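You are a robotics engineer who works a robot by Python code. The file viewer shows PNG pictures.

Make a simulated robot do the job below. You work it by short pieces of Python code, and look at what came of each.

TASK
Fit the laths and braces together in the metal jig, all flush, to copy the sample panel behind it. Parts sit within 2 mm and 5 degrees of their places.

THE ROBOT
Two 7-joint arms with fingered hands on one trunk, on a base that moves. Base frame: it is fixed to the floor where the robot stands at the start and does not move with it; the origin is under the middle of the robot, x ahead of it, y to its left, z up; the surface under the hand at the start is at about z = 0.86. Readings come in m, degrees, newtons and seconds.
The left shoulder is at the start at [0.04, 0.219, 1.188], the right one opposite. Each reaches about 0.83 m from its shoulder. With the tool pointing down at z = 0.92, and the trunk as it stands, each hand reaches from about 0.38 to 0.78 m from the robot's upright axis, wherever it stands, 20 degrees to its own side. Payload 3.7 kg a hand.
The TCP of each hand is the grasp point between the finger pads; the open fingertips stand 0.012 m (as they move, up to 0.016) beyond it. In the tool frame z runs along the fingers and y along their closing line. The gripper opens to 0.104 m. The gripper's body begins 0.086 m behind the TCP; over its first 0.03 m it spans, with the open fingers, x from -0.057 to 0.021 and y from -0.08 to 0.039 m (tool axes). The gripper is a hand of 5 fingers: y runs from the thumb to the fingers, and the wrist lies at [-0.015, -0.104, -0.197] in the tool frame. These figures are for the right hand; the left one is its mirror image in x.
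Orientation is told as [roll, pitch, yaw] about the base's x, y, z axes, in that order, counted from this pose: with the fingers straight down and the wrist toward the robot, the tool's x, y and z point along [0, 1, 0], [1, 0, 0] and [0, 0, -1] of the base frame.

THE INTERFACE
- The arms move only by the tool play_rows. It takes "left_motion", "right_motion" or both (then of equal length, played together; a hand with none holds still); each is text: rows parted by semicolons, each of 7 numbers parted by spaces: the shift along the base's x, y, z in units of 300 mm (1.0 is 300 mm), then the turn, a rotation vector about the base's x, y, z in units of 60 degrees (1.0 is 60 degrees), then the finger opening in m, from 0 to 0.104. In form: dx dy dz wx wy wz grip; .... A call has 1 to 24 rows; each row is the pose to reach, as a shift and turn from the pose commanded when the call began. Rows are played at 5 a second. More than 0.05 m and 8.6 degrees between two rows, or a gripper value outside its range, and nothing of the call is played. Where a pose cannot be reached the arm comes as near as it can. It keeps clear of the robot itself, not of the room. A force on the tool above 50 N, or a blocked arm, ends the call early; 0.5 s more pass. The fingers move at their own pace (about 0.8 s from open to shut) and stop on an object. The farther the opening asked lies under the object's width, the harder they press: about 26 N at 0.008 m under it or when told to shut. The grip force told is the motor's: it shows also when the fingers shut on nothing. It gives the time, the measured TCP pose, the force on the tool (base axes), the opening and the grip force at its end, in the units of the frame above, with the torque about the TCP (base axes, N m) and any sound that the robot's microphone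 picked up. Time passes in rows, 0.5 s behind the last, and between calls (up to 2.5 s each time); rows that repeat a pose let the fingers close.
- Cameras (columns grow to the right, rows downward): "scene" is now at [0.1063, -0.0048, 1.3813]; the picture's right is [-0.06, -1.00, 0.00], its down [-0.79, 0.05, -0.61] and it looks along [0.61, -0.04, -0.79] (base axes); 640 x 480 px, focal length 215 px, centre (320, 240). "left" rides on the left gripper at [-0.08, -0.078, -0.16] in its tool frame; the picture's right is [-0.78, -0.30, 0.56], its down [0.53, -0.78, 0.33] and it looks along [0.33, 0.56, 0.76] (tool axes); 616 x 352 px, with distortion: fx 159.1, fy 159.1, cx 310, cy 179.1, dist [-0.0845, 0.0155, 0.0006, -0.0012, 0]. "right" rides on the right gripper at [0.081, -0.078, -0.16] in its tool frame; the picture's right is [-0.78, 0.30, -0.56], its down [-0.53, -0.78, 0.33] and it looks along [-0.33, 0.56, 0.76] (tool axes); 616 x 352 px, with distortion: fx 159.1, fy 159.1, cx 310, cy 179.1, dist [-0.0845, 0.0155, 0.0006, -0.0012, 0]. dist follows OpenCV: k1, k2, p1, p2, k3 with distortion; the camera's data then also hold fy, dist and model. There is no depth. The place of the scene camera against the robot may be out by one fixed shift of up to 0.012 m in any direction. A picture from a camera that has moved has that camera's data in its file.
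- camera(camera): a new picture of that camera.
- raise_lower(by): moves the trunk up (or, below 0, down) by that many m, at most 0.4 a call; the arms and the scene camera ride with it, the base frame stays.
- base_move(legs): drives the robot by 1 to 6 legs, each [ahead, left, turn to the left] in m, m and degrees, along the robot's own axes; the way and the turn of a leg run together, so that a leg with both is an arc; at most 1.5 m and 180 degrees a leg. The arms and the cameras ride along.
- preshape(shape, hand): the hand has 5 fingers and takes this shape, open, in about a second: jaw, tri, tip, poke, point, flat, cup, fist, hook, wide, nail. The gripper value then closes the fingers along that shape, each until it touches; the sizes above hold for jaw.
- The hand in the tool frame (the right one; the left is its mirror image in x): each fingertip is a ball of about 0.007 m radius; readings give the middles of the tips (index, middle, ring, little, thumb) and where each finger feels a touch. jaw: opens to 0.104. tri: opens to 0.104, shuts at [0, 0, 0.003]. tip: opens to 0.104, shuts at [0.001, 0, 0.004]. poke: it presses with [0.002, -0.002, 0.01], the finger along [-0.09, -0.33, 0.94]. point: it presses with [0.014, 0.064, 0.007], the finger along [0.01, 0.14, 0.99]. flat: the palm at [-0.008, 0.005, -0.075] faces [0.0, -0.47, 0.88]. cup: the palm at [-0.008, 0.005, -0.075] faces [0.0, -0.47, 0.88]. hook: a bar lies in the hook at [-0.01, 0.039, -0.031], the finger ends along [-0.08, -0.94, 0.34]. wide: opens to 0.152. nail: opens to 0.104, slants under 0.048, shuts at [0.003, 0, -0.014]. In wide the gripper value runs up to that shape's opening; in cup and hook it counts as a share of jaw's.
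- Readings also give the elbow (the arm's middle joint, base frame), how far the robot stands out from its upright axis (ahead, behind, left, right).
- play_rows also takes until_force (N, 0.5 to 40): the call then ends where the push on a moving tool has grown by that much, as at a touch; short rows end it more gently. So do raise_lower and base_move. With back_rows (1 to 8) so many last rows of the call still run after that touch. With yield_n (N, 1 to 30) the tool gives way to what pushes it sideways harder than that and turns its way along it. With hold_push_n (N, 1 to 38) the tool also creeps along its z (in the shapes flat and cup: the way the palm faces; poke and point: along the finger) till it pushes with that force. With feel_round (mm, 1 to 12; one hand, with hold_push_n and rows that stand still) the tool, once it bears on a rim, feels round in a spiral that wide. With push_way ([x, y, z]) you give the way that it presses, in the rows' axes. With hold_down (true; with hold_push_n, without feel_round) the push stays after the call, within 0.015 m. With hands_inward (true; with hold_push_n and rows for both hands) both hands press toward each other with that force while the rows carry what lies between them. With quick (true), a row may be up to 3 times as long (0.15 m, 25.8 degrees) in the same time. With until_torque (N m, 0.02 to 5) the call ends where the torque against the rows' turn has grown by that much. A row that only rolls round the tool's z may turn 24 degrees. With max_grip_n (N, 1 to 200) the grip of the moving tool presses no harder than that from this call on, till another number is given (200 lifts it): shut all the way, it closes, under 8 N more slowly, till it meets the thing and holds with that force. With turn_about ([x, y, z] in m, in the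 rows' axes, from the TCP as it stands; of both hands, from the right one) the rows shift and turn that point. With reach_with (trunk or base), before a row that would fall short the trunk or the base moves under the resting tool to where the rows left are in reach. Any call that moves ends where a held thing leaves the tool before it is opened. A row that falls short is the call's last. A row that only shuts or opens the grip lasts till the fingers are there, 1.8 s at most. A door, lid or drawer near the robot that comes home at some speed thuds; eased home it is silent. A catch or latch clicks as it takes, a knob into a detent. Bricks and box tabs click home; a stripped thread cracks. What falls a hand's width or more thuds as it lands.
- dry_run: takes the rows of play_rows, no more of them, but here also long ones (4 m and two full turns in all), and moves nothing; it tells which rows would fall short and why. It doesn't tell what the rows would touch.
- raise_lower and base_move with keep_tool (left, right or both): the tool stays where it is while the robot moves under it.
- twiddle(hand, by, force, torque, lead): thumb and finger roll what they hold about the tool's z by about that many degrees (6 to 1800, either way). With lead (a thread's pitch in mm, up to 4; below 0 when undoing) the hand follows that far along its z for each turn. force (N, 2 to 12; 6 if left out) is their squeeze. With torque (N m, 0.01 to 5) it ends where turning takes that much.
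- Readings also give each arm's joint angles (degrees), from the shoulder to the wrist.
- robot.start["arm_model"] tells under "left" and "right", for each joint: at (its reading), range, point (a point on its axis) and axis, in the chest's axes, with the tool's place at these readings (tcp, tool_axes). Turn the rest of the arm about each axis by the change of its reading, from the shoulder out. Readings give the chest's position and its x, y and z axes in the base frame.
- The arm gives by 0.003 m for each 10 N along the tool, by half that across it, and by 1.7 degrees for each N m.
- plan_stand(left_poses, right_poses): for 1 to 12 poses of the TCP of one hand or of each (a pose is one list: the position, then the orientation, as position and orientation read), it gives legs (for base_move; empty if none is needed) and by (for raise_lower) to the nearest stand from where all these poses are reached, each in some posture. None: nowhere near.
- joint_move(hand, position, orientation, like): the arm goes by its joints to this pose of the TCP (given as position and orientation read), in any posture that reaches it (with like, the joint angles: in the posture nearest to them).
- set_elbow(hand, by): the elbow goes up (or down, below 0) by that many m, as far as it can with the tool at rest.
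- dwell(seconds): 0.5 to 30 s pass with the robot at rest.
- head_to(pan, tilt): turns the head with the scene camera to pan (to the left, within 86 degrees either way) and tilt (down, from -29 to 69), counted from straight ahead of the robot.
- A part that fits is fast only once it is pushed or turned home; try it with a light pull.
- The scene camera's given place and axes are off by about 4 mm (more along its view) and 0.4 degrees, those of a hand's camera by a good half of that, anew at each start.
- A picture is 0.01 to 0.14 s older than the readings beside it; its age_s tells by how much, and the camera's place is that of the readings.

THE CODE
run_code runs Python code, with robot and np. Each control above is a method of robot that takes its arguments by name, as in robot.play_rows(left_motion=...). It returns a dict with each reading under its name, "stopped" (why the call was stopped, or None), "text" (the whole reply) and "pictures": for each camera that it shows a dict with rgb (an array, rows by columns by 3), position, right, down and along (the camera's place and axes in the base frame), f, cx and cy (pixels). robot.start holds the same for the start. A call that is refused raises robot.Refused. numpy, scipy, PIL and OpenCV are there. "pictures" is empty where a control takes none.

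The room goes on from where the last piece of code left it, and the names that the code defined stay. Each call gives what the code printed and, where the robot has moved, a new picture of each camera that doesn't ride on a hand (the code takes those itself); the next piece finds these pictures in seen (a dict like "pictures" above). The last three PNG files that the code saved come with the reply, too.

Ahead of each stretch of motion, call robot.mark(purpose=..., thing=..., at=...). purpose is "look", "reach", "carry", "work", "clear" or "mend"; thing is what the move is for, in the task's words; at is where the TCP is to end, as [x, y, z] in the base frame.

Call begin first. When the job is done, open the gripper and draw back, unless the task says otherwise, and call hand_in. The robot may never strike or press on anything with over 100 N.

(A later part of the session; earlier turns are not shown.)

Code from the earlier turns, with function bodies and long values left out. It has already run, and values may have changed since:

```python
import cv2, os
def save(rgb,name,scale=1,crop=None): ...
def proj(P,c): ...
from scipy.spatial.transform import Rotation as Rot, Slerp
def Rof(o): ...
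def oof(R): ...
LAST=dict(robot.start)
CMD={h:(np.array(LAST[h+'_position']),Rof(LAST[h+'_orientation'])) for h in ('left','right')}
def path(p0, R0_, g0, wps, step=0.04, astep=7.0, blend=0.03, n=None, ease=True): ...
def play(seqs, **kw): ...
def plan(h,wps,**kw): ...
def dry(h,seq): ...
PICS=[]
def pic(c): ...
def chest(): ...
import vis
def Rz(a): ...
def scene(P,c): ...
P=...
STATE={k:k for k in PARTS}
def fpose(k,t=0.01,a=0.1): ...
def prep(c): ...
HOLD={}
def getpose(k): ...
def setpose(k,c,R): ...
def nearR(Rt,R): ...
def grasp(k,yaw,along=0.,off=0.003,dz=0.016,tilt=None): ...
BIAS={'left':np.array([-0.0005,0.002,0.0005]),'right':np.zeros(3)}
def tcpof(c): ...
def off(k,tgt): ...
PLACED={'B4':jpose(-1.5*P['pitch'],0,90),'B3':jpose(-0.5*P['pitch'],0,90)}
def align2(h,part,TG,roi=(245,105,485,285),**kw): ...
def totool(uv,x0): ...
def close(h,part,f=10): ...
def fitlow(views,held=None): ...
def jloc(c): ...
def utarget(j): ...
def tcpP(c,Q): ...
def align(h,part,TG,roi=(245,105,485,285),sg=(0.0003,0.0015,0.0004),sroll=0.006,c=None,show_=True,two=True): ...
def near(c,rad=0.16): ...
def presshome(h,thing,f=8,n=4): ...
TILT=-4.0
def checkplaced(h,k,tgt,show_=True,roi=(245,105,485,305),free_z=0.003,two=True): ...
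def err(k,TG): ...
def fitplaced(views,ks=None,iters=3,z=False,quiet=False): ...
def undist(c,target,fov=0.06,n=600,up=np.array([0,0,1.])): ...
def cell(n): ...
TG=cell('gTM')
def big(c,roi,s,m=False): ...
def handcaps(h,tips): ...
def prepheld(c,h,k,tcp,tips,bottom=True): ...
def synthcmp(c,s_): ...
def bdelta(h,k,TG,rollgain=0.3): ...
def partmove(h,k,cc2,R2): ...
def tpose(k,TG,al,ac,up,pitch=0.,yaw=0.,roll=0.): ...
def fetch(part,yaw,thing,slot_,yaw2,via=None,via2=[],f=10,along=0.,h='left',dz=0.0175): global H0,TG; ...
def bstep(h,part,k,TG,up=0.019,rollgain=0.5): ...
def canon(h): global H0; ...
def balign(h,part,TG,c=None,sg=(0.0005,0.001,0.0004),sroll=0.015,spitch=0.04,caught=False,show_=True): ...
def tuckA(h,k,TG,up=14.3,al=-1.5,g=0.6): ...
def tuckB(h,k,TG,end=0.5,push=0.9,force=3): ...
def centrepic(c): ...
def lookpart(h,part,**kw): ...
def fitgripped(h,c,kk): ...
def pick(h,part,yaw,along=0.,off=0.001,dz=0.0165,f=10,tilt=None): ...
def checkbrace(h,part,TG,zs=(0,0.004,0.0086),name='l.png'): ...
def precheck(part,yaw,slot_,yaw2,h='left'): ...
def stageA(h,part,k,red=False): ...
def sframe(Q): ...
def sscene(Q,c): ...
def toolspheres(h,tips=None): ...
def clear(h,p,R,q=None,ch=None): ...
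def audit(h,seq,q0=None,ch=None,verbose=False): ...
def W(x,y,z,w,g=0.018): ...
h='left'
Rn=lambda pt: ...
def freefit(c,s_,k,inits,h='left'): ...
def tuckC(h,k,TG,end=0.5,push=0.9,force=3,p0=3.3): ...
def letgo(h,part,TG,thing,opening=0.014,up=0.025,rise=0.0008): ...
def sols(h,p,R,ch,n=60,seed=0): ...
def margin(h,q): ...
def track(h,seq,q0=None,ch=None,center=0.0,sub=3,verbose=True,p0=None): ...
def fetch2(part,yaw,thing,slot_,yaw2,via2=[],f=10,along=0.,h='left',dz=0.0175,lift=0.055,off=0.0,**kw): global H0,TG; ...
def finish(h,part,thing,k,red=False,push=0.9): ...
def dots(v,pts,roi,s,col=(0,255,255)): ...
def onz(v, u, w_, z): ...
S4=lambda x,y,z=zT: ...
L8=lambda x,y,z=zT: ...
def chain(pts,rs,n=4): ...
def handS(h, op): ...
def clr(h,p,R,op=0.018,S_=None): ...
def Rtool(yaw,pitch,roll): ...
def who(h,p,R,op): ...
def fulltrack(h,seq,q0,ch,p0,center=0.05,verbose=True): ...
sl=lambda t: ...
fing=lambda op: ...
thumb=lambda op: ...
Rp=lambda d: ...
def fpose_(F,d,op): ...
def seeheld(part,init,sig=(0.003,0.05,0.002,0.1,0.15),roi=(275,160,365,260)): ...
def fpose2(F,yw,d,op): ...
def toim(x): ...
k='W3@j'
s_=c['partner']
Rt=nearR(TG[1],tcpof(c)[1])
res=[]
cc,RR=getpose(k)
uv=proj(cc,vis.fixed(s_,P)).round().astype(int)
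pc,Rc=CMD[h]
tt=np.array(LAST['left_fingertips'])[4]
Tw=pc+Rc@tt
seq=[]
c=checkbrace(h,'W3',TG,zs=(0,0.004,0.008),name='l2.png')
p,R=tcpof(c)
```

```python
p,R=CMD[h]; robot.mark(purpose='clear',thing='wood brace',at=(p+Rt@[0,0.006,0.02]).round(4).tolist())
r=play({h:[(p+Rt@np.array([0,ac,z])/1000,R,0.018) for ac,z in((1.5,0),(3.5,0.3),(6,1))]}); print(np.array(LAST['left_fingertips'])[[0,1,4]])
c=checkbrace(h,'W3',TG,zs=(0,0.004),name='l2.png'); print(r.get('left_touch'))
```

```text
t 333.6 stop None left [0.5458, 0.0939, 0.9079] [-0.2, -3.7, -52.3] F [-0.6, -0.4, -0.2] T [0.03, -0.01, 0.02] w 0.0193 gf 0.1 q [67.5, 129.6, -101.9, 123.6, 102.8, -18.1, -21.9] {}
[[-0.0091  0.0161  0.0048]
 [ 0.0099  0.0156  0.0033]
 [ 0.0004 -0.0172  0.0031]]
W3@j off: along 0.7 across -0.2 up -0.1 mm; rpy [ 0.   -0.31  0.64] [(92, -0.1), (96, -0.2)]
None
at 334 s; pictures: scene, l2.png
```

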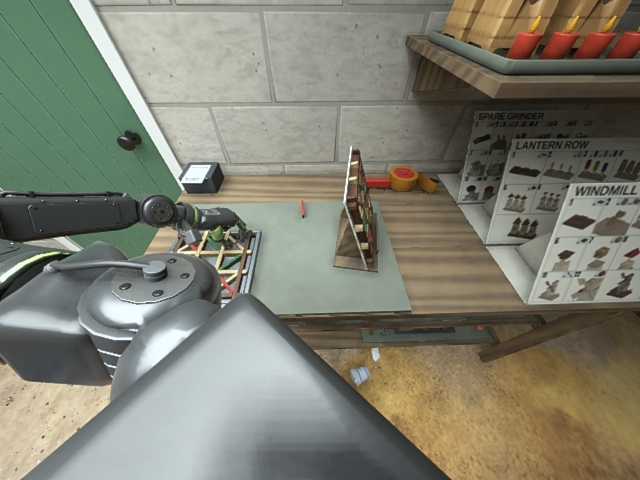

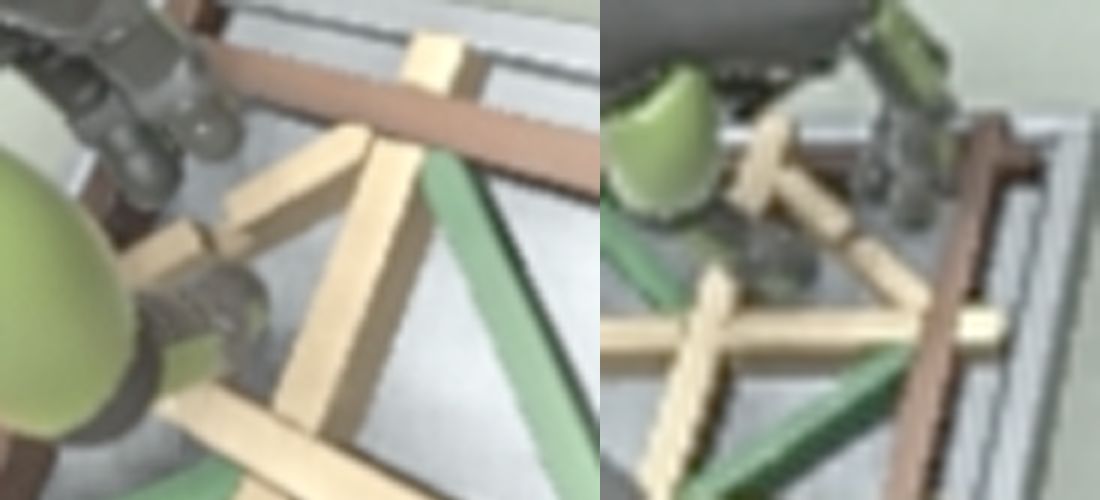

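```python
P['R2_x']+=0.0015
pg,Rg=grasp('R2',-95,0,0,0.018); p0,R0=CMD[h]
seq=plan(h,[(p0+[0,0,0.035],R0,0.018),(pg+[0,0,0.05],Rg,0.018),(pg+[0,0,0.022],Rg,0.018)],blend=0.02)
ct,Rt=cell('rTR'); pt=ct+[0,0,0.009]; R2_=Rof([0,TILT,-144])
more=path(pg,Rg,0.018,[(pg+[0,0,0.05],Rg,0.018),(pt+[0,0,0.045],R2_,0.018),(pt,R2_,0.018)])
t=dry(h,seq+[(pg,Rg,0.018)]+more); print(t[:200]); q=fulltrack(h,seq+more,LAST['left_joint angles'],chest(),CMD[h]); assert 'every row' in t
robot.mark(purpose='reach',thing='red brace',at=pg.round(4).tolist())
r=play({h:seq})
c=lookpart(h,'R2'); save(vis.overlay(c,P,scene,(245,125,455,285),5),'l.png')
```

```text
every row is in reach
left fingertips at the last pose, as now bent (base frame): [[0.526, 0.092, 0.897], [0.536, 0.078, 0.897], [0.568, 0.081, 0.956], [0.576, 0.072, 0.962], [0.558, 0.105, 0.896]]
[0.544 0.093 0.929] [ -0.  -4. -52.] 0.018 [ 67. 131. -97. 125. 104. -21. -21.] elbow [0.29 0.36 1.26] [258. 342. 437. 439.  45.] 266 0.000
[0.56  0.068 0.943] [ -0.  -4. -57.] 0.018 [ 69. 127. -93. 122. 107. -28. -23.] elbow [0.31 0.35 1.25] [242. 321. 409. 410.  59.] 266 0.000
[0.58  0.035 0.943] [ -0.  -4. -64.] 0.018 [ 72. 119. -91. 117. 108. -32. -27.] elbow [0.34 0.34 1.23] [217. 294. 373. 373.  58.] 266 0.000
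[0.6   0.003 0.942] [ -0.  -4. -70.] 0.018 [ 74. 111. -90. 111. 111. -37. -32.] elbow [0.38 0.32 1.21] [192. 268. 335. 335.  58.] 266 0.000
[ 0.62  -0.029  0.942] [ -0.  -4. -76.] 0.018 [ 75. 104. -89. 104. 115. -41. -39.] elbow [0.41 0.3  1.2 ] [169. 242. 298. 297.  57.] 262 0.000
[ 0.64  -0.061  0.941] [ -0.  -4. -83.] 0.018 [ 75.  96. -87.  96. 119. -45. -46.] elbow [0.44 0.27 1.19] [139. 217. 262. 260.  57.] 244 0.000
[ 0.66  -0.093  0.941] [ -0.  -4. -89.] 0.018 [ 73.  87. -83.  86. 122. -51. -53.] elbow [0.47 0.23 1.18] [112. 192. 226. 224.  56.] 223 0.000
[ 0.677 -0.121  0.929] [ -0.  -4. -94.] 0.018 [ 69.  79. -78.  76. 123. -56. -60.] elbow [0.49 0.2  1.16] [ 91. 165. 193. 192.  45.] 203 0.000
[ 0.677 -0.121  0.912] [  0.  -4. -94.] 0.018 [ 63.  78. -73.  75. 123. -55. -62.] elbow [0.49 0.19 1.16] [ 88. 165. 189. 191.  28.] 202 0.000
[ 0.677 -0.121  0.912] [  0.  -4. -94.] 0.018 [ 59.  78. -68.  75. 122. -56. -61.] elbow [0.49 0.19 1.15] [ 88. 165. 189. 191.  28.] 202 0.000
[ 0.666 -0.104  0.94 ] [  0.  -4. -98.] 0.018 [ 58.  81. -63.  78. 122. -61. -63.] elbow [0.48 0.21 1.16] [104. 170. 217. 214.  56.] 217 0.000
[ 0.647 -0.074  0.942] [  -0.   -4. -105.] 0.018 [ 54.  86. -61.  80. 127. -65. -72.] elbow [0.47 0.23 1.17] [128. 180. 254. 252.  57.] 238 0.000
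[ 0.629 -0.044  0.943] [   0.   -4. -112.] 0.018 [ 51.  90. -61.  82. 132. -69. -80.] elbow [0.46 0.24 1.18] [156. 190. 292. 291.  58.] 258 0.000
[ 0.61  -0.014  0.944] [   0.   -4. -119.] 0.018 [ 50.  94. -63.  84. 136. -72. -89.] elbow [0.45 0.26 1.2 ] [177. 200. 329. 325.  59.] 266 0.000
[0.592 0.016 0.945] [   0.   -4. -126.] 0.018 [ 51.  97. -67.  86. 138. -76. -97.] elbow [0.44 0.27 1.21] [197. 211. 363. 358.  60.] 266 0.000
[0.573 0.046 0.945] [   0.   -4. -133.] 0.018 [  54.  101.  -72.   88.  139.  -81. -104.] elbow [0.43 0.28 1.22] [215. 224. 396. 392.  61.] 266 0.000
[0.554 0.076 0.946] [   0.   -4. -140.] 0.018 [  58.  104.  -76.   90.  138.  -85. -111.] elbow [0.42 0.29 1.22] [238. 237. 430. 427.  61.] 266 0.000
[0.543 0.095 0.92 ] [   0.   -4. -144.] 0.018 [  60.  104.  -83.   90.  136.  -84. -118.] elbow [0.42 0.3  1.22] [246. 245. 445. 444.  35.] 266 0.000
[0.543 0.095 0.902] [   0.   -4. -144.] 0.018 [  61.  103.  -87.   89.  136.  -82. -119.] elbow [0.42 0.29 1.21] [241. 245. 442. 442.  17.] 266 0.000
t 336.6 stop None left [0.6768, -0.1228, 0.9098] [0.2, -3.9, -94.1] F [-0.5, 0.8, 0.2] T [0.01, -0.01, 0.01] w 0.0193 gf 0.1 q [71.7, 79.3, -84.0, 76.4, 125.9, -52.6, -62.6] {}
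('R2', 0.6753, -0.1207, -5.5) moved [-1.64  0.37 -1.12]
at 337 s; pictures: scene, l.png
```

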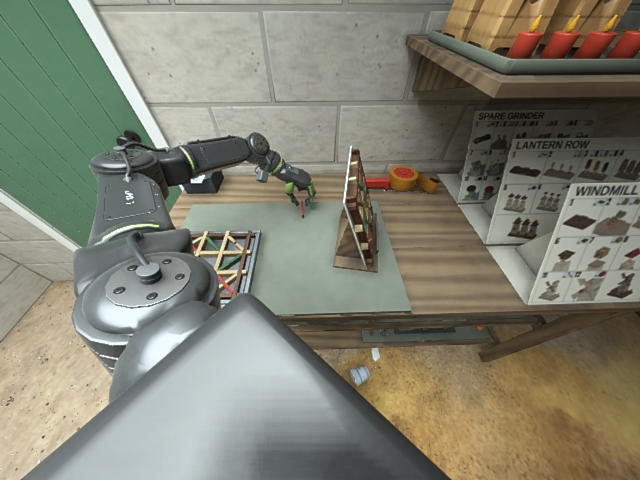

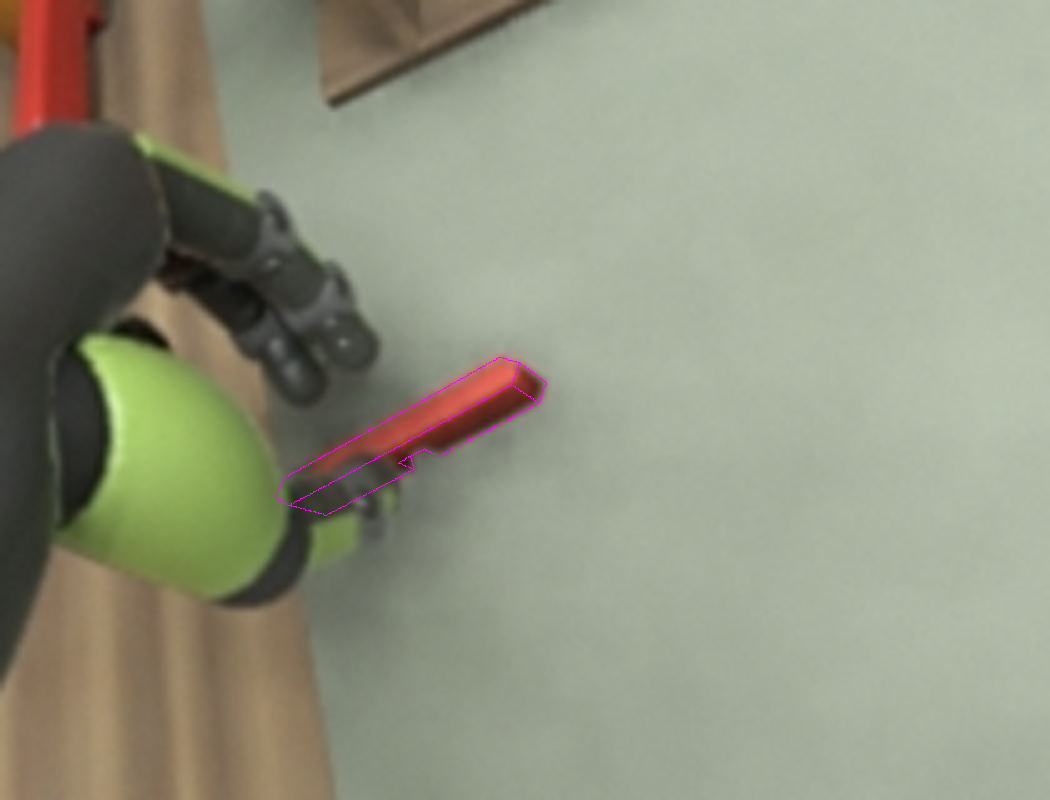

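```python
BIAS['left']=np.array([-0.001,0.0,0.0])
c,k,_=fetch2('R2',-95,'red brace','rTR',-144,lift=0.05,dz=0.018,off=0.0005,f=10)
c,k,_=balign('left','R2',TG,c=c,sroll=0.1); print(np.array(c['tips'])[[0,1,4]])
```

```text
('R2', 0.6752, -0.1208, -5.59) moved [-0.02 -0.03 -0.1 ]
part cost 32
t 338.1 stop None left [0.6753, -0.1203, 0.8906] [0.0, -4.2, -95.9] F [1.2, 0.1, 0.3] T [0.02, 0.03, 0.02] w 0.0193 gf 0.0 q [68.8, 78.2, -84.0, 74.6, 129.0, -51.8, -67.6] {}
t 339.2 stop None left [0.6753, -0.1203, 0.8906] [0.0, -4.2, -96.0] F [0.5, 0.3, 0.7] T [0.03, 0.03, -0.01] w 0.0054 gf 10.4 q [68.8, 78.2, -84.0, 74.6, 128.9, -51.8, -67.6] {'left_mean force': [0.03, -0.15, 0.36], 'left_touch': [[-0.0091, 0.0032, 0.0031], [0.0079, 0.0025, 0.0043], None, None, [-0.0001, -0.0057, 0.0028]], 'right_mean force': [-0.25, 0.2, -0.01]}
gripped; in tool [ 0.8 -3.1  9.4] yaw in tool 1.1 cost 33
t 341.7 stop None left [0.5424, 0.0956, 0.9235] [-0.1, -4.3, -145.1] F [0.9, 0.0, 0.1] T [0.0, -0.05, -0.02] w 0.0045 gf 9.7 q [71.0, 104.6, -90.4, 90.9, 133.3, -87.6, -116.2] {'left_touch': [[-0.009, 0.0039, 0.0033], [0.0087, 0.0019, 0.0027], None, None, [0.0011, -0.0044, 0.0022]]}
R2@h276 cost [98, 97] [46, 118] pic [-1.9, -0.4, -0.7, 1.3, 2.6, -2.8] slip [ 0.2  1.  -0.2] turn [-1.3 -1.   4.1] near tip over top 2.5
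part off target: along -0.3 across -0.3 up 20.2 mm; roll,pitch,yaw [-1.37 -0.76  4.02]
R2@h276 cost [92, 87] [48, 121] pic [-1.8, -0.6, -1.0, 2.1, 4.0, -3.1] slip [ 0.1  0.9 -0.2] turn [-1.7 -0.6  3.9] near tip over top 2.5
part off target: along -0.5 across -0.5 up 19.9 mm; roll,pitch,yaw [-1.76 -0.32  3.79]
[[-0.0085  0.009   0.0037]
 [ 0.0084  0.0065  0.0036]
 [-0.0004 -0.0098  0.0025]]
at 342 s; pictures: scene, l0.png, l.png
```

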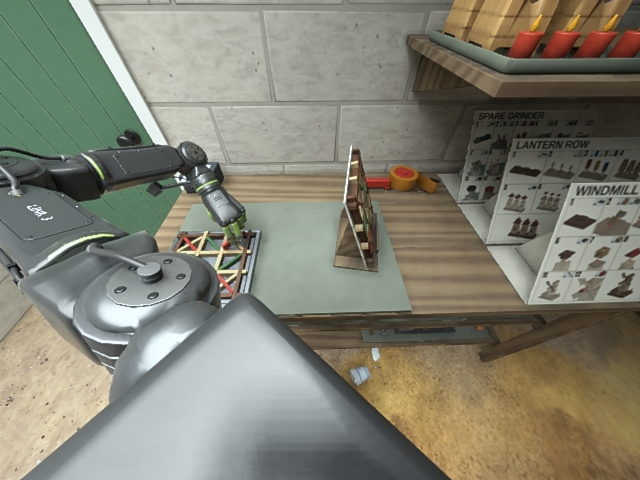

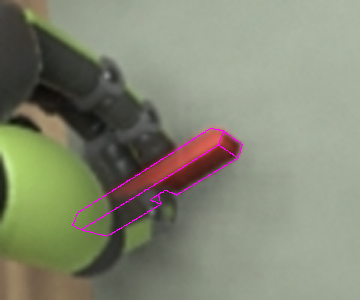

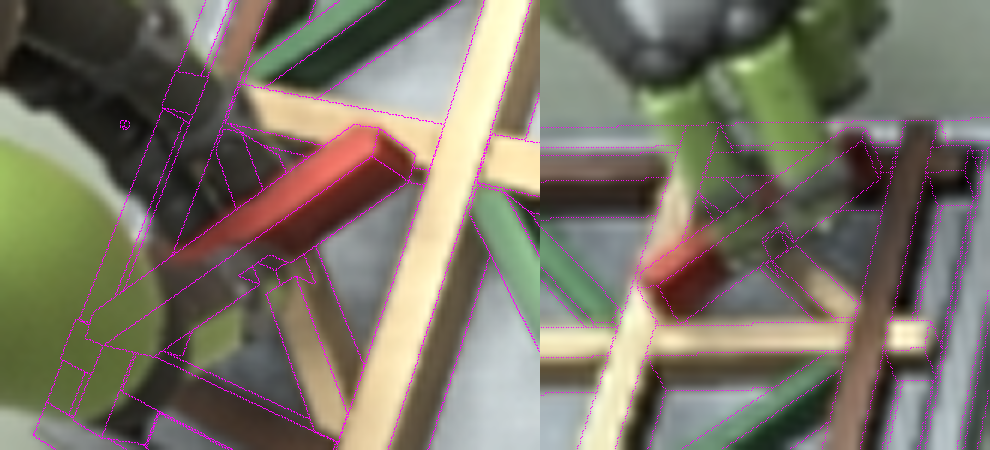

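```python
H0=HOLD[h]; d,w=err(k,TG)
seq=[(*partmove(h,k,*tpose(k,TG,-1.3,0,z,0,yw,w[0]*0.7)),0) for z,yw in((20,1.2),(19,0.1),(17.5,0),(16,0),(14.3,0))]
r=play({h:seq},until_force=3)
c,k,_=balign('left','R2',TG,caught=True,sroll=0.04)
```

```text
t 343.0 stop None left [0.542, 0.0946, 0.9173] [0.0, -3.8, -148.4] F [-0.3, -0.1, 1.5] T [0.03, -0.01, 0.01] w 0.0052 gf 9.8 q [70.5, 103.4, -90.5, 90.6, 132.0, -88.4, -118.5] {'left_touch': [[-0.0094, 0.0036, 0.0033], [0.0078, 0.003, 0.0034], None, None, [-0.0001, -0.0052, 0.0026]]}
R2@h278 cost [86, 104] [42, 132] pic [-0.9, -0.1, -0.5, 2.6, 3.0, -2.8] slip [-0.1  0.4 -0.3] turn [ 2.2  3.9 -2.7] near tip over top 0.0
part off target: along -0.9 across -0.5 up 15.0 mm; roll,pitch,yaw [ 0.93  3.5  -2.36]
at 343 s; pictures: scene, l.png
```

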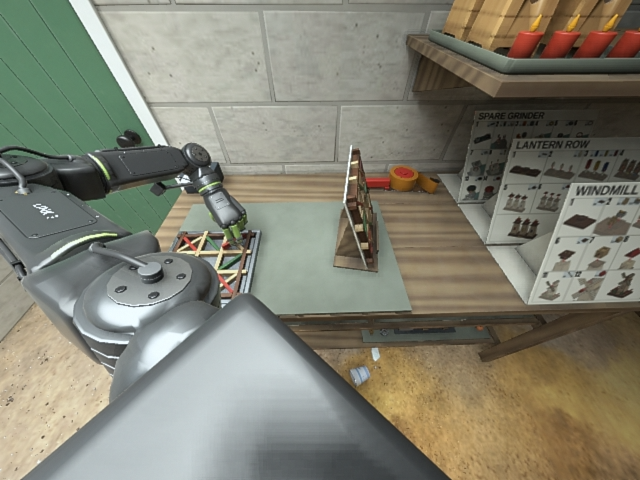

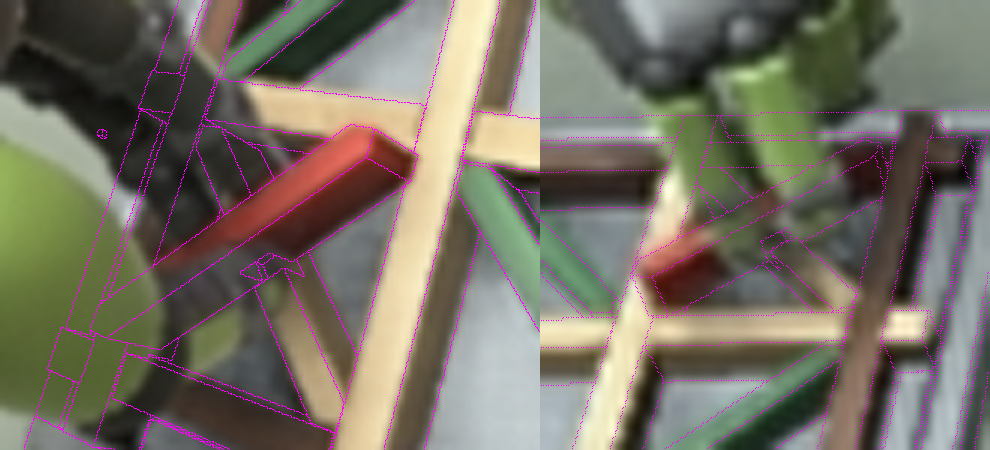

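```python
d,w=err(k,TG); robot.mark(purpose='work',thing='red brace',at=(CMD[h][0]-[0,0,0.005]).round(4).tolist())
z0=d[2]
seq=[(*partmove(h,k,*tpose(k,TG,a,ac,z,p_,yw,w[0])),0) for a,ac,z,p_,yw in((0.2,-0.3,z0+0.3,3.1,-0.8),(0.9,-0.2,z0,3.0,-0.2),(0.9,-0.2,z0-1.0,2.8,-0.2),(0.6,-0.1,z0-2.8,2,-0.2),(0.3,0,10.5,1.4,-0.3),(0.3,0,9.5,1.4,-0.3))]
r=play({h:seq},until_force=3)
c,k,_=balign(h,'R2',TG,spitch=0.1,sroll=0.05)
```

```text
t 344.8 stop stopped in row 6 (left hand): the force on the tool changed by as much as was asked; the commanded pose now lies on the row's line, as far along as the tool got left [0.543, 0.0943, 0.9153] [1.9, -3.4, -146.8] F [0.1, -1.4, 0.8] T [0.01, 0.01, 0.02] w 0.0053 gf 10.6 q [70.5, 104.7, -91.4, 91.4, 132.9, -85.6, -119.4] {'left_touch': [[-0.0093, 0.0044, 0.0027], [0.0074, 0.0026, 0.0041], None, None, [0.0, -0.0051, 0.0028]]}
R2@h280 cost [93, 101] [42, 153] pic [-0.6, 0.8, -0.3, 2.9, 2.7, -2.4] slip [-0.1  0.4 -0.1] turn [ 0.5  0.9 -2.4] near tip over top -6.5
part off target: along 0.4 across 0.3 up 11.7 mm; roll,pitch,yaw [-0.45 -1.41 -0.19]
at 345 s; pictures: scene, l.png
```

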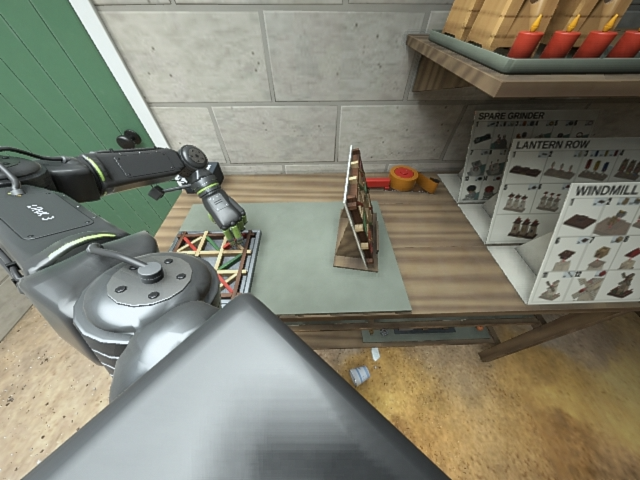

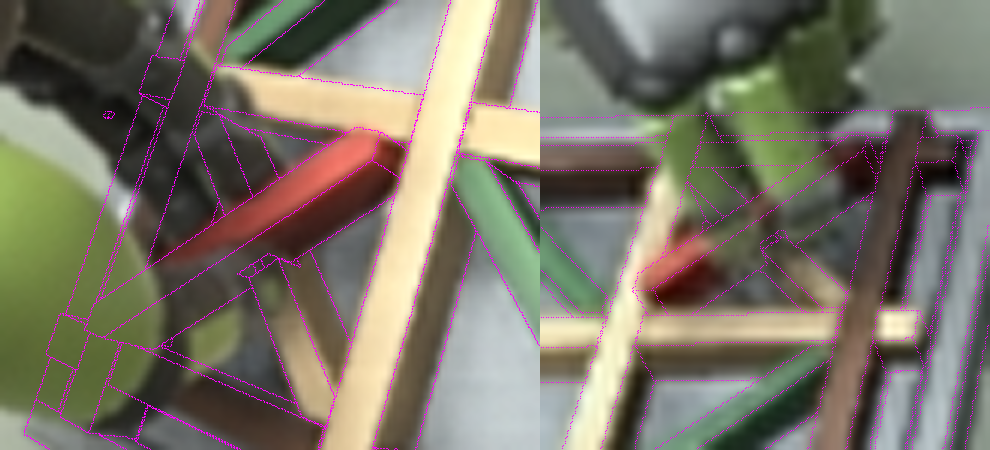

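```python
letgo(h,'R2',TG,'red brace',opening=0.015,up=0.018,rise=0.0003)
c=checkbrace(h,'R2',TG,zs=(0,0.004,0.0086),name='l2.png')
```

```text
t 347.1 stop None left [0.5437, 0.0948, 0.9317] [1.8, -3.4, -146.8] F [-0.5, 0.6, -0.7] T [0.01, -0.03, 0.04] w 0.0147 gf 0.0 q [71.1, 105.8, -88.7, 92.2, 132.7, -88.1, -117.3] {}
R2@j off: along 0.1 across 0.7 up -0.4 mm; rpy [-0.   -0.4  -0.24] [(125, -0.4), (128, -0.3), (203, 4.2)]
at 347 s; pictures: scene, l2.png
```

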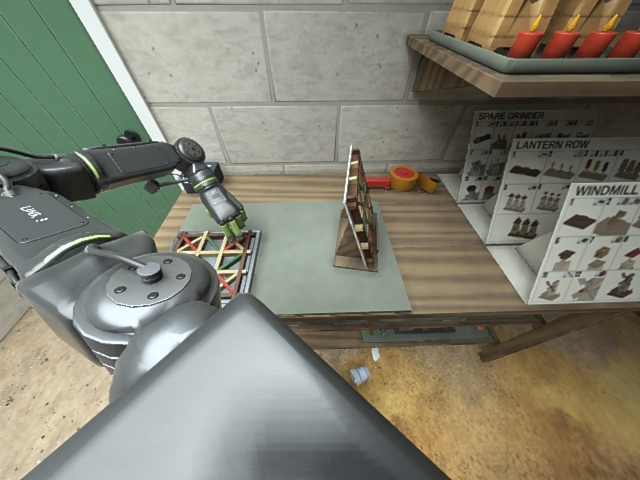

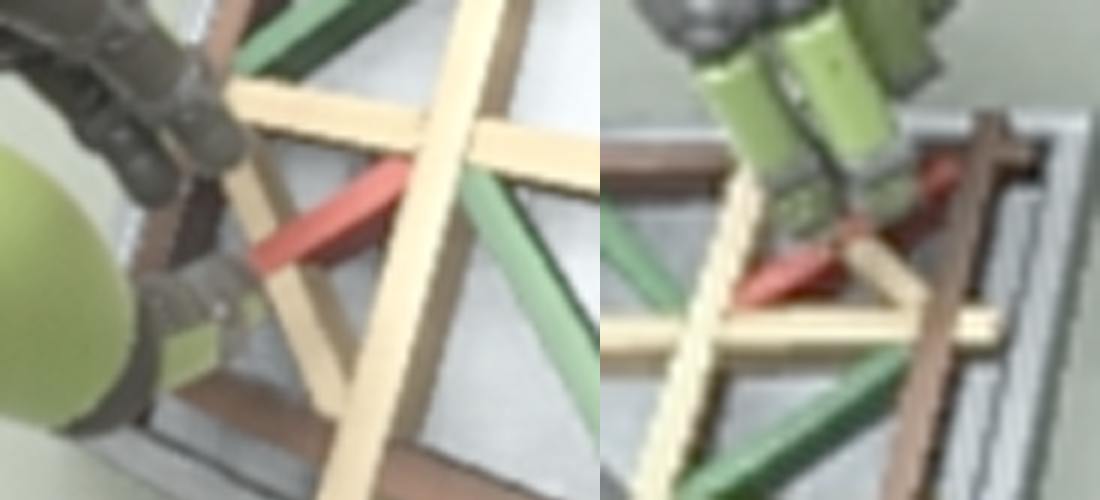

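```python
save(big(c,(260,110,616,352),4),'l.png')
print({k_:(round(P.get(v+'_z',0)*1e3,1),round(np.degrees(P.get(v+'_p',0)),2)) for k_,v in STATE.items()})
```

```text
{'B3': (0.0, np.float64(0.0)), 'B4': (0.0, np.float64(0.0)), 'B1': (0.0, np.float64(0.0)), 'B2': (0.0, np.float64(0.0)), 'U1': (0.0, np.float64(0.0)), 'U2': (0.0, np.float64(0.0)), 'U3': (0.0, np.float64(0.0)), 'U4': (0.0, np.float64(0.0)), 'W1': (0.6, np.float64(1.32)), 'W2': (0.0, np.float64(-0.56)), 'R1': (-1.2, np.float64(2.31)), 'R2': (-0.4, np.float64(-0.4)), 'R3': (0.3, np.float64(0.83)), 'R4': (-0.2, np.float64(-0.48)), 'G1': (0.1, np.float64(-0.07)), 'G2': (0.6, np.float64(1.13)), 'G3': (-0.4, np.float64(1.55)), 'G4': (0.4, np.float64(-0.34)), 'W4': (0.9, np.float64(0.34)), 'W3': (-0.1, np.float64(-0.31))}
at 347 s; pictures: l.png
```

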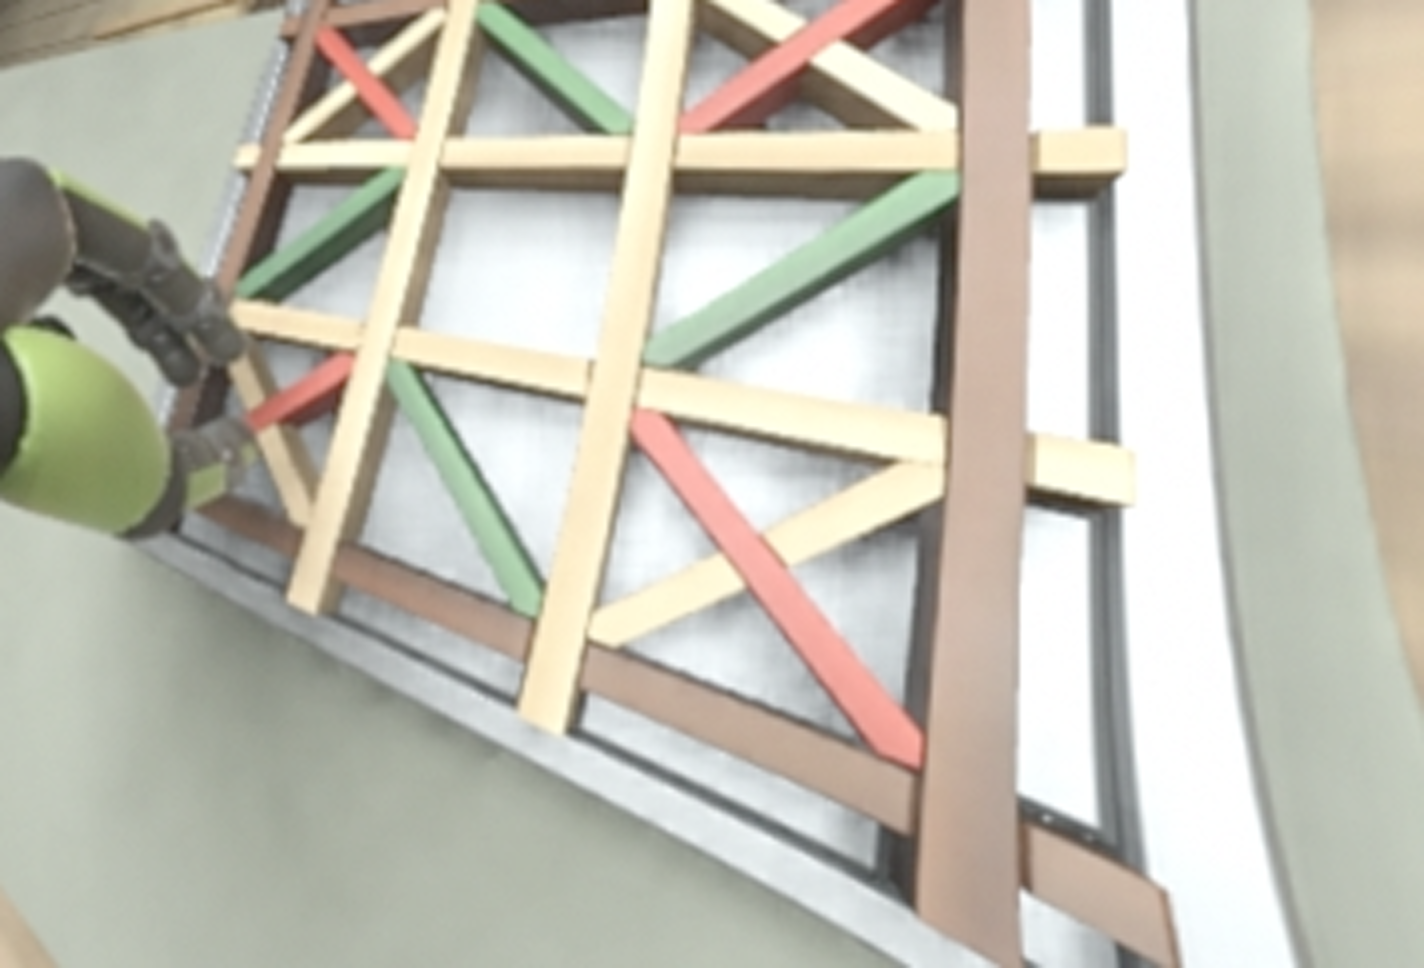

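```python
ids=[i for i in range(214,len(PICS)) if PICS[i]['name']=='left' and 'state' in PICS[i]]
print([(i,PICS[i]['tcp'][0].round(2).tolist(),round(oof(PICS[i]['tcp'][1])[2]),[v for v in PICS[i]['state'].values() if '@h' in v]) for i in ids])
```

```text
[(214, [0.43, 0.24, 0.9], -67, ['W4@h214']), (216, [0.43, 0.24, 0.93], -67, []), (218, [0.36, -0.15, 0.91], 5, []), (219, [0.36, -0.15, 0.91], 5, []), (220, [0.36, -0.15, 0.89], 5, ['R4@h220']), (221, [0.43, 0.25, 0.92], -146, ['R4@h221']), (223, [0.43, 0.25, 0.92], -146, ['R4@h223']), (225, [0.43, 0.24, 0.92], -145, ['R4@h225']), (227, [0.43, 0.24, 0.93], -145, []), (231, [0.52, 0.05, 0.96], -145, []), (233, [0.69, -0.24, 0.91], -95, []), (234, [0.68, -0.31, 0.9], -93, []), (235, [0.67, -0.31, 0.89], -94, []), (236, [0.67, -0.31, 0.89], -94, []), (237, [0.67, -0.31, 0.89], -94, []), (238, [0.57, -0.06, 0.89], -134, ['W3@h238']), (240, [0.57, -0.06, 0.9], -135, ['W3@h240']), (242, [0.56, -0.07, 0.89], -141, ['W3@h242']), (244, [0.56, -0.07, 0.9], -141, ['W3@h244']), (246, [0.55, -0.08, 0.89], -140, ['W3@h246']), (248, [0.53, -0.1, 0.89], -141, ['W3@h248']), (250, [0.53, -0.1, 0.9], -139, ['W3@h250']), (252, [0.53, -0.1, 0.9], -138, ['W3@h252']), (254, [0.53, -0.1, 0.91], -139, ['W3@h254']), (256, [0.54, -0.08, 0.91], -55, []), (257, [0.54, -0.08, 0.91], -55, []), (258, [0.54, -0.09, 0.89], -55, ['W3@h258']), (259, [0.55, 0.1, 0.92], -53, ['W3@h259']), (261, [0.55, 0.09, 0.92], -52, ['W3@h261']), (263, [0.54, 0.09, 0.92], -52, ['W3@h263']), (265, [0.55, 0.09, 0.91], -52, ['W3@h265']), (267, [0.55, 0.09, 0.91], -52, []), (269, [0.55, 0.09, 0.91], -52, []), (271, [0.55, 0.09, 0.91], -52, []), (273, [0.68, -0.12, 0.91], -94, []), (274, [0.68, -0.12, 0.91], -94, []), (275, [0.68, -0.12, 0.89], -96, ['R2@h275']), (276, [0.54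, 0.1, 0.92], -145, ['R2@h276']), (278, [0.54, 0.09, 0.92], -148, ['R2@h278']), (280, [0.54, 0.09, 0.92], -147, ['R2@h280']), (282, [0.54, 0.09, 0.93], -147, [])]
at 347 s; pictures: none, as the robot has not moved
```

```python
views=[PICS[i] for i in (216,227,231,271,282)]+[c['partner']]
Psave=dict(P)
for _ in range(2): fitplaced(views,z=True,iters=4,quiet=(_==0))
```

```text
cost [69, 61, 72, 63, 75, 95]
cost [69, 61, 69, 63, 76, 95]
B3 X -32.8 Y 0.4 a -0.14 z -0.3 p 0.17 | B4 X -99.0 Y -0.3 a -0.13 z -0.6 p -0.21 | B1 X 33.2 Y -0.1 a -0.12 z -0.6 p -0.08 | B2 X 99.3 Y -0.2 a 0.05 z -0.8 p -0.45 | U1 X 0.2 Y 32.9 a 0.14 z -0.2 p 0.03 | U2 X 0.3 Y 99.2 a -0.00 z 0.1 p -0.27 | U3 X -0.8 Y -99.4 a 0.07 z -0.8 p -0.55 | U4 X -0.5 Y -33.1 a 0.04 z -0.7 p 0.05 | W1 X 65.8 Y 66.0 a -0.10 z -0.0 p 0.14 | W2 X -66.0 Y -66.2 a 0.30 z 0.1 p 0.09 | R1 X 65.8 Y 66.1 a 0.24 z -0.4 p -0.04 | R2 X 66.8 Y -65.8 a -0.49 z -1.0 p 0.44 | R3 X -65.9 Y -66.1 a -0.19 z -0.5 p 0.37 | R4 X -64.8 Y 65.6 a -0.57 z -0.2 p 0.59 | G1 X 0.1 Y 66.0 a -0.51 z -0.6 p -0.43 | G2 X 66.1 Y -0.1 a -0.05 z -1.1 p -1.06 | G3 X -0.1 Y -66.2 a -0.14 z -0.3 p 0.99 | G4 X -66.2 Y -0.3 a -0.46 z 0.1 p -0.30 | W4 X -65.1 Y 65.6 a 0.04 z -0.1 p 0.24 | W3 X 66.7 Y -66.2 a 0.36 z -0.4 p 0.49 |
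at 347 s; pictures: none, as the robot has not moved
```

```python
def rect(v,o,ex,ey,half=0.125,n=500):
    g=np.linspace(-half,half,n); X,Y=np.meshgrid(g,-g); pts=o+X[...,None]*ex+Y[...,None]*ey
    uv=proj(pts.reshape(-1,3),vis.fixed(v,P) if 'id' in v and 'pic%d_0'%v['id'] in P else v).reshape(n,n,2).astype(np.float32)
    return (255*(cv2.remap(v['rgb'],uv[...,0],uv[...,1],cv2.INTER_CUBIC)/255.)**0.7).astype(np.uint8)
F=Rz(P['s_a']); exs=F[:,0]; ups=F[:,1]*np.sin(P['s_l'])+np.array([0,0,np.cos(P['s_l'])]); print('face normal',np.cross(exs,ups).round(2))
so=np.array([P['s_x'],P['s_y'],P['s_z']])
ims=[rect(PICS[i],so,exs,ups) for i in (3,5)]
J=Rz(P['J_a']); jo=np.array([P['J_x'],P['J_y'],P['zt']+P['jt']+P['H']])
ims.append(rect(c,jo,-J[:,1],J[:,0]))
for i in(3,5): print(PICS[i]['position'])
save(np.concatenate(ims,1),'l.png')
```

```text
face normal [-0.31 -0.89  0.34]
[ 0.385  -0.2763  1.3231]
[ 0.3384 -0.2171  1.3344]
at 347 s; pictures: l.png
```

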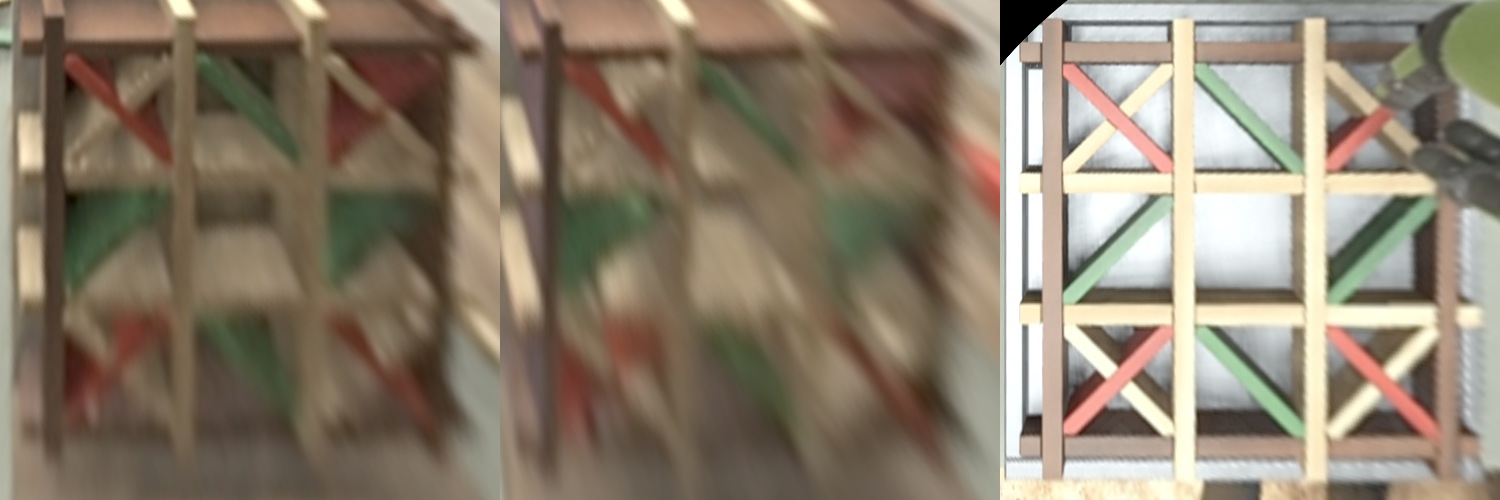

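```python
p0,R0=CMD[h]; pe=np.array([0.545,0.10,1.06])
seq=plan(h,[(p0+[0,0,0.03],R0,0.03),(pe,R0,0.08)],blend=0.01); t=dry(h,seq); print(t[:60]); assert 'every row' in t
robot.mark(purpose='clear',thing='panel',at=pe.round(4).tolist())
r=play({h:seq})
c=prep(pic('left')); s_=prep(pic('scene')); v=pic('right')
fitplaced([c,s_]+[PICS[i] for i in (227,271,282)],z=True,iters=4)
ims=[rect(PICS[229] if PICS[229]['name']=='right' else PICS[230],so,exs,ups),rect(v,so,exs,ups),rect(c,jo,-J[:,1],J[:,0])]
save(np.concatenate(ims,1),'l.png'); save(big(c,(150,60,616,352),3),'l2.png'); print(r['text'].split('\n')[-1])
```

```text
every row is in reach
left fingertips at the last pose, as n
t 348.6 stop None left [0.544, 0.1012, 1.0582] [1.9, -3.4, -146.8] F [0.4, 0.3, -0.1] T [-0.02, -0.02, 0.0] w 0.0814 gf 0.1 q [74.8, 107.6, -68.4, 91.1, 134.7, -107.6, -103.1] {}
cost [83, 62, 61, 62, 75]
B3 X -32.7 Y 0.5 a -0.09 z -0.1 p 0.24 | B4 X -98.8 Y -0.4 a -0.32 z -0.5 p -0.59 | B1 X 33.2 Y -0.1 a -0.11 z -0.4 p -0.10 | B2 X 99.8 Y -0.3 a 0.31 z -0.9 p -0.60 | U1 X 0.4 Y 33.0 a 0.13 z 0.1 p 0.11 | U2 X 0.4 Y 99.2 a 0.05 z -0.1 p 0.10 | U3 X -0.8 Y -99.3 a 0.07 z -0.7 p -0.56 | U4 X -0.6 Y -32.9 a 0.11 z -0.4 p 0.01 | W1 X 65.9 Y 66.1 a -0.16 z 0.0 p 0.14 | W2 X -65.8 Y -66.1 a 0.31 z 0.3 p 0.18 | R1 X 65.7 Y 66.1 a 0.22 z -0.3 p -0.04 | R2 X 66.9 Y -65.7 a -0.78 z -0.2 p -0.39 | R3 X -66.0 Y -66.1 a -0.26 z -0.8 p -1.44 | R4 X -64.9 Y 65.6 a -0.52 z -0.2 p 0.48 | G1 X -0.1 Y 66.1 a -0.43 z -0.6 p -0.91 | G2 X 66.2 Y 0.1 a -0.29 z -0.7 p -0.56 | G3 X 0.0 Y -66.2 a -0.25 z 0.3 p 0.19 | G4 X -65.8 Y -0.5 a -0.38 z 1.7 p -0.14 | W4 X -65.1 Y 65.6 a 0.00 z -0.0 p 0.15 | W3 X 66.7 Y -66.0 a 0.10 z -0.2 p 1.35 | 
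stops so far: 1, the hardest at 56 N
at 349 s; pictures: scene, l.png, l2.png
```

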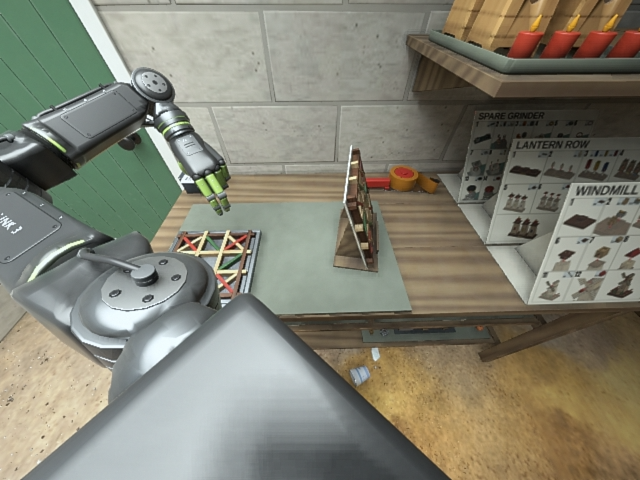

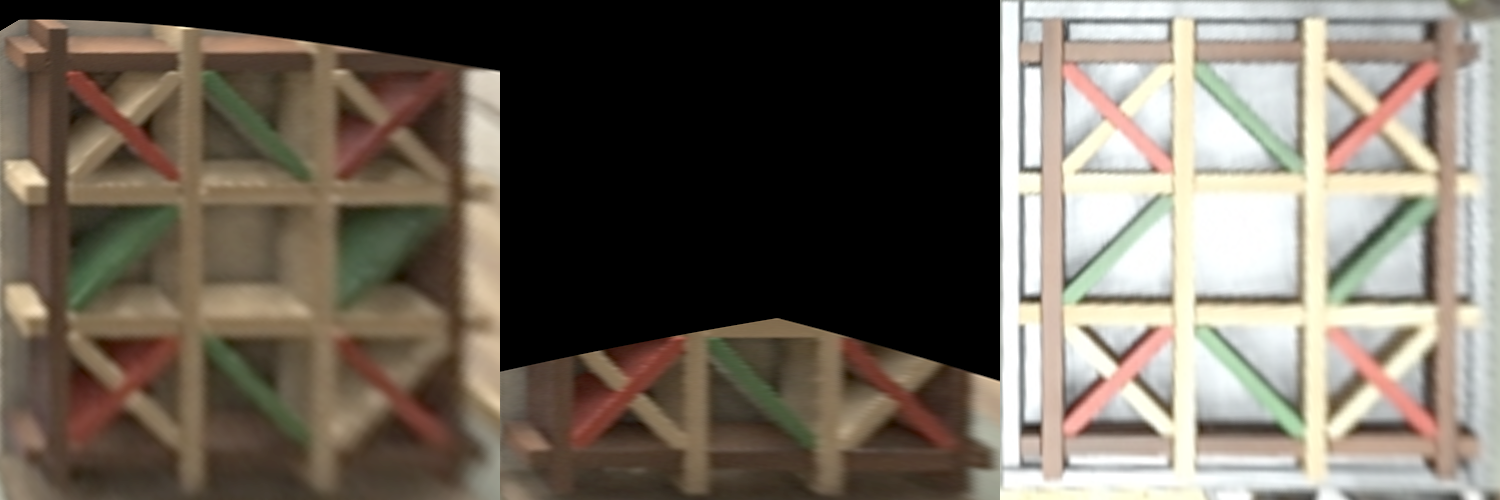

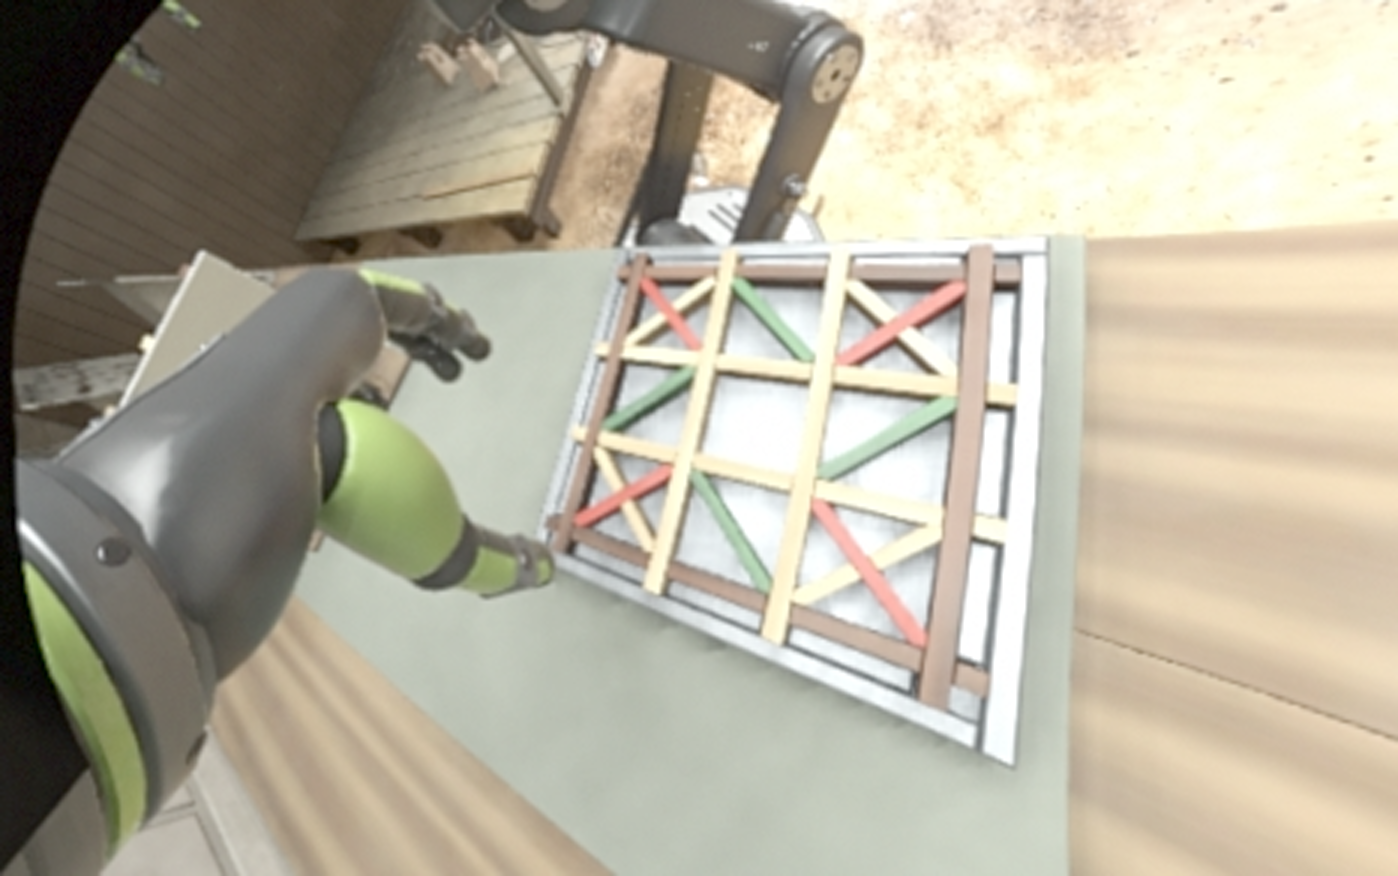

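```python
k='G4@j'
for vs in([216,227],[216,227,231,282],[216,227,231,271,282,c['id']]):
    for z0 in(0,0.002):
        setpose(k,PLACED['G4'][0]+[0,0,z0],PLACED['G4'][1]); vv=[PICS[i] for i in vs]
        vis.fit(vv,P,scene,{**fpose(k,0.0004,0.008),k+'_z':0.004,k+'_p':0.05},iters=6,extra=[0.6,0.3,0],focus={k},gain=1.1,verbose=False)
        print(vs,z0,off(k,PLACED['G4']))
setpose(k,*PLACED['G4']); ims=[]
for i in(227,282,c['id']):
    v=PICS[i]; uv=proj(PLACED['G4'][0],vis.fixed(v,P)).round().astype(int); roi=(uv[0]-30,uv[1]-30,uv[0]+30,uv[1]+30)
    ims.append(np.concatenate([big(v,roi,7),vis.overlay(v,P,scene,roi,7)],0))
save(np.concatenate(ims,1),'l.png')
```

```text
[216, 227] 0 G4@j off: along 0.0 across -0.1 up 0.6 mm; rpy [-0.   -0.53 -0.02]
[216, 227] 0.002 G4@j off: along 0.0 across -0.1 up 0.6 mm; rpy [-0.   -0.55 -0.02]
[216, 227, 231, 282] 0 G4@j off: along -0.2 across -0.6 up -0.2 mm; rpy [-0.   -0.42 -0.14]
[216, 227, 231, 282] 0.002 G4@j off: along -0.2 across -0.6 up -0.2 mm; rpy [-0.   -0.4  -0.14]
[216, 227, 231, 271, 282, 284] 0 G4@j off: along -0.2 across -0.5 up 0.1 mm; rpy [-0.   -0.06 -0.4 ]
[216, 227, 231, 271, 282, 284] 0.002 G4@j off: along -0.2 across -0.5 up 0.1 mm; rpy [-0.   -0.07 -0.41]
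at 349 s; pictures: l.png
```

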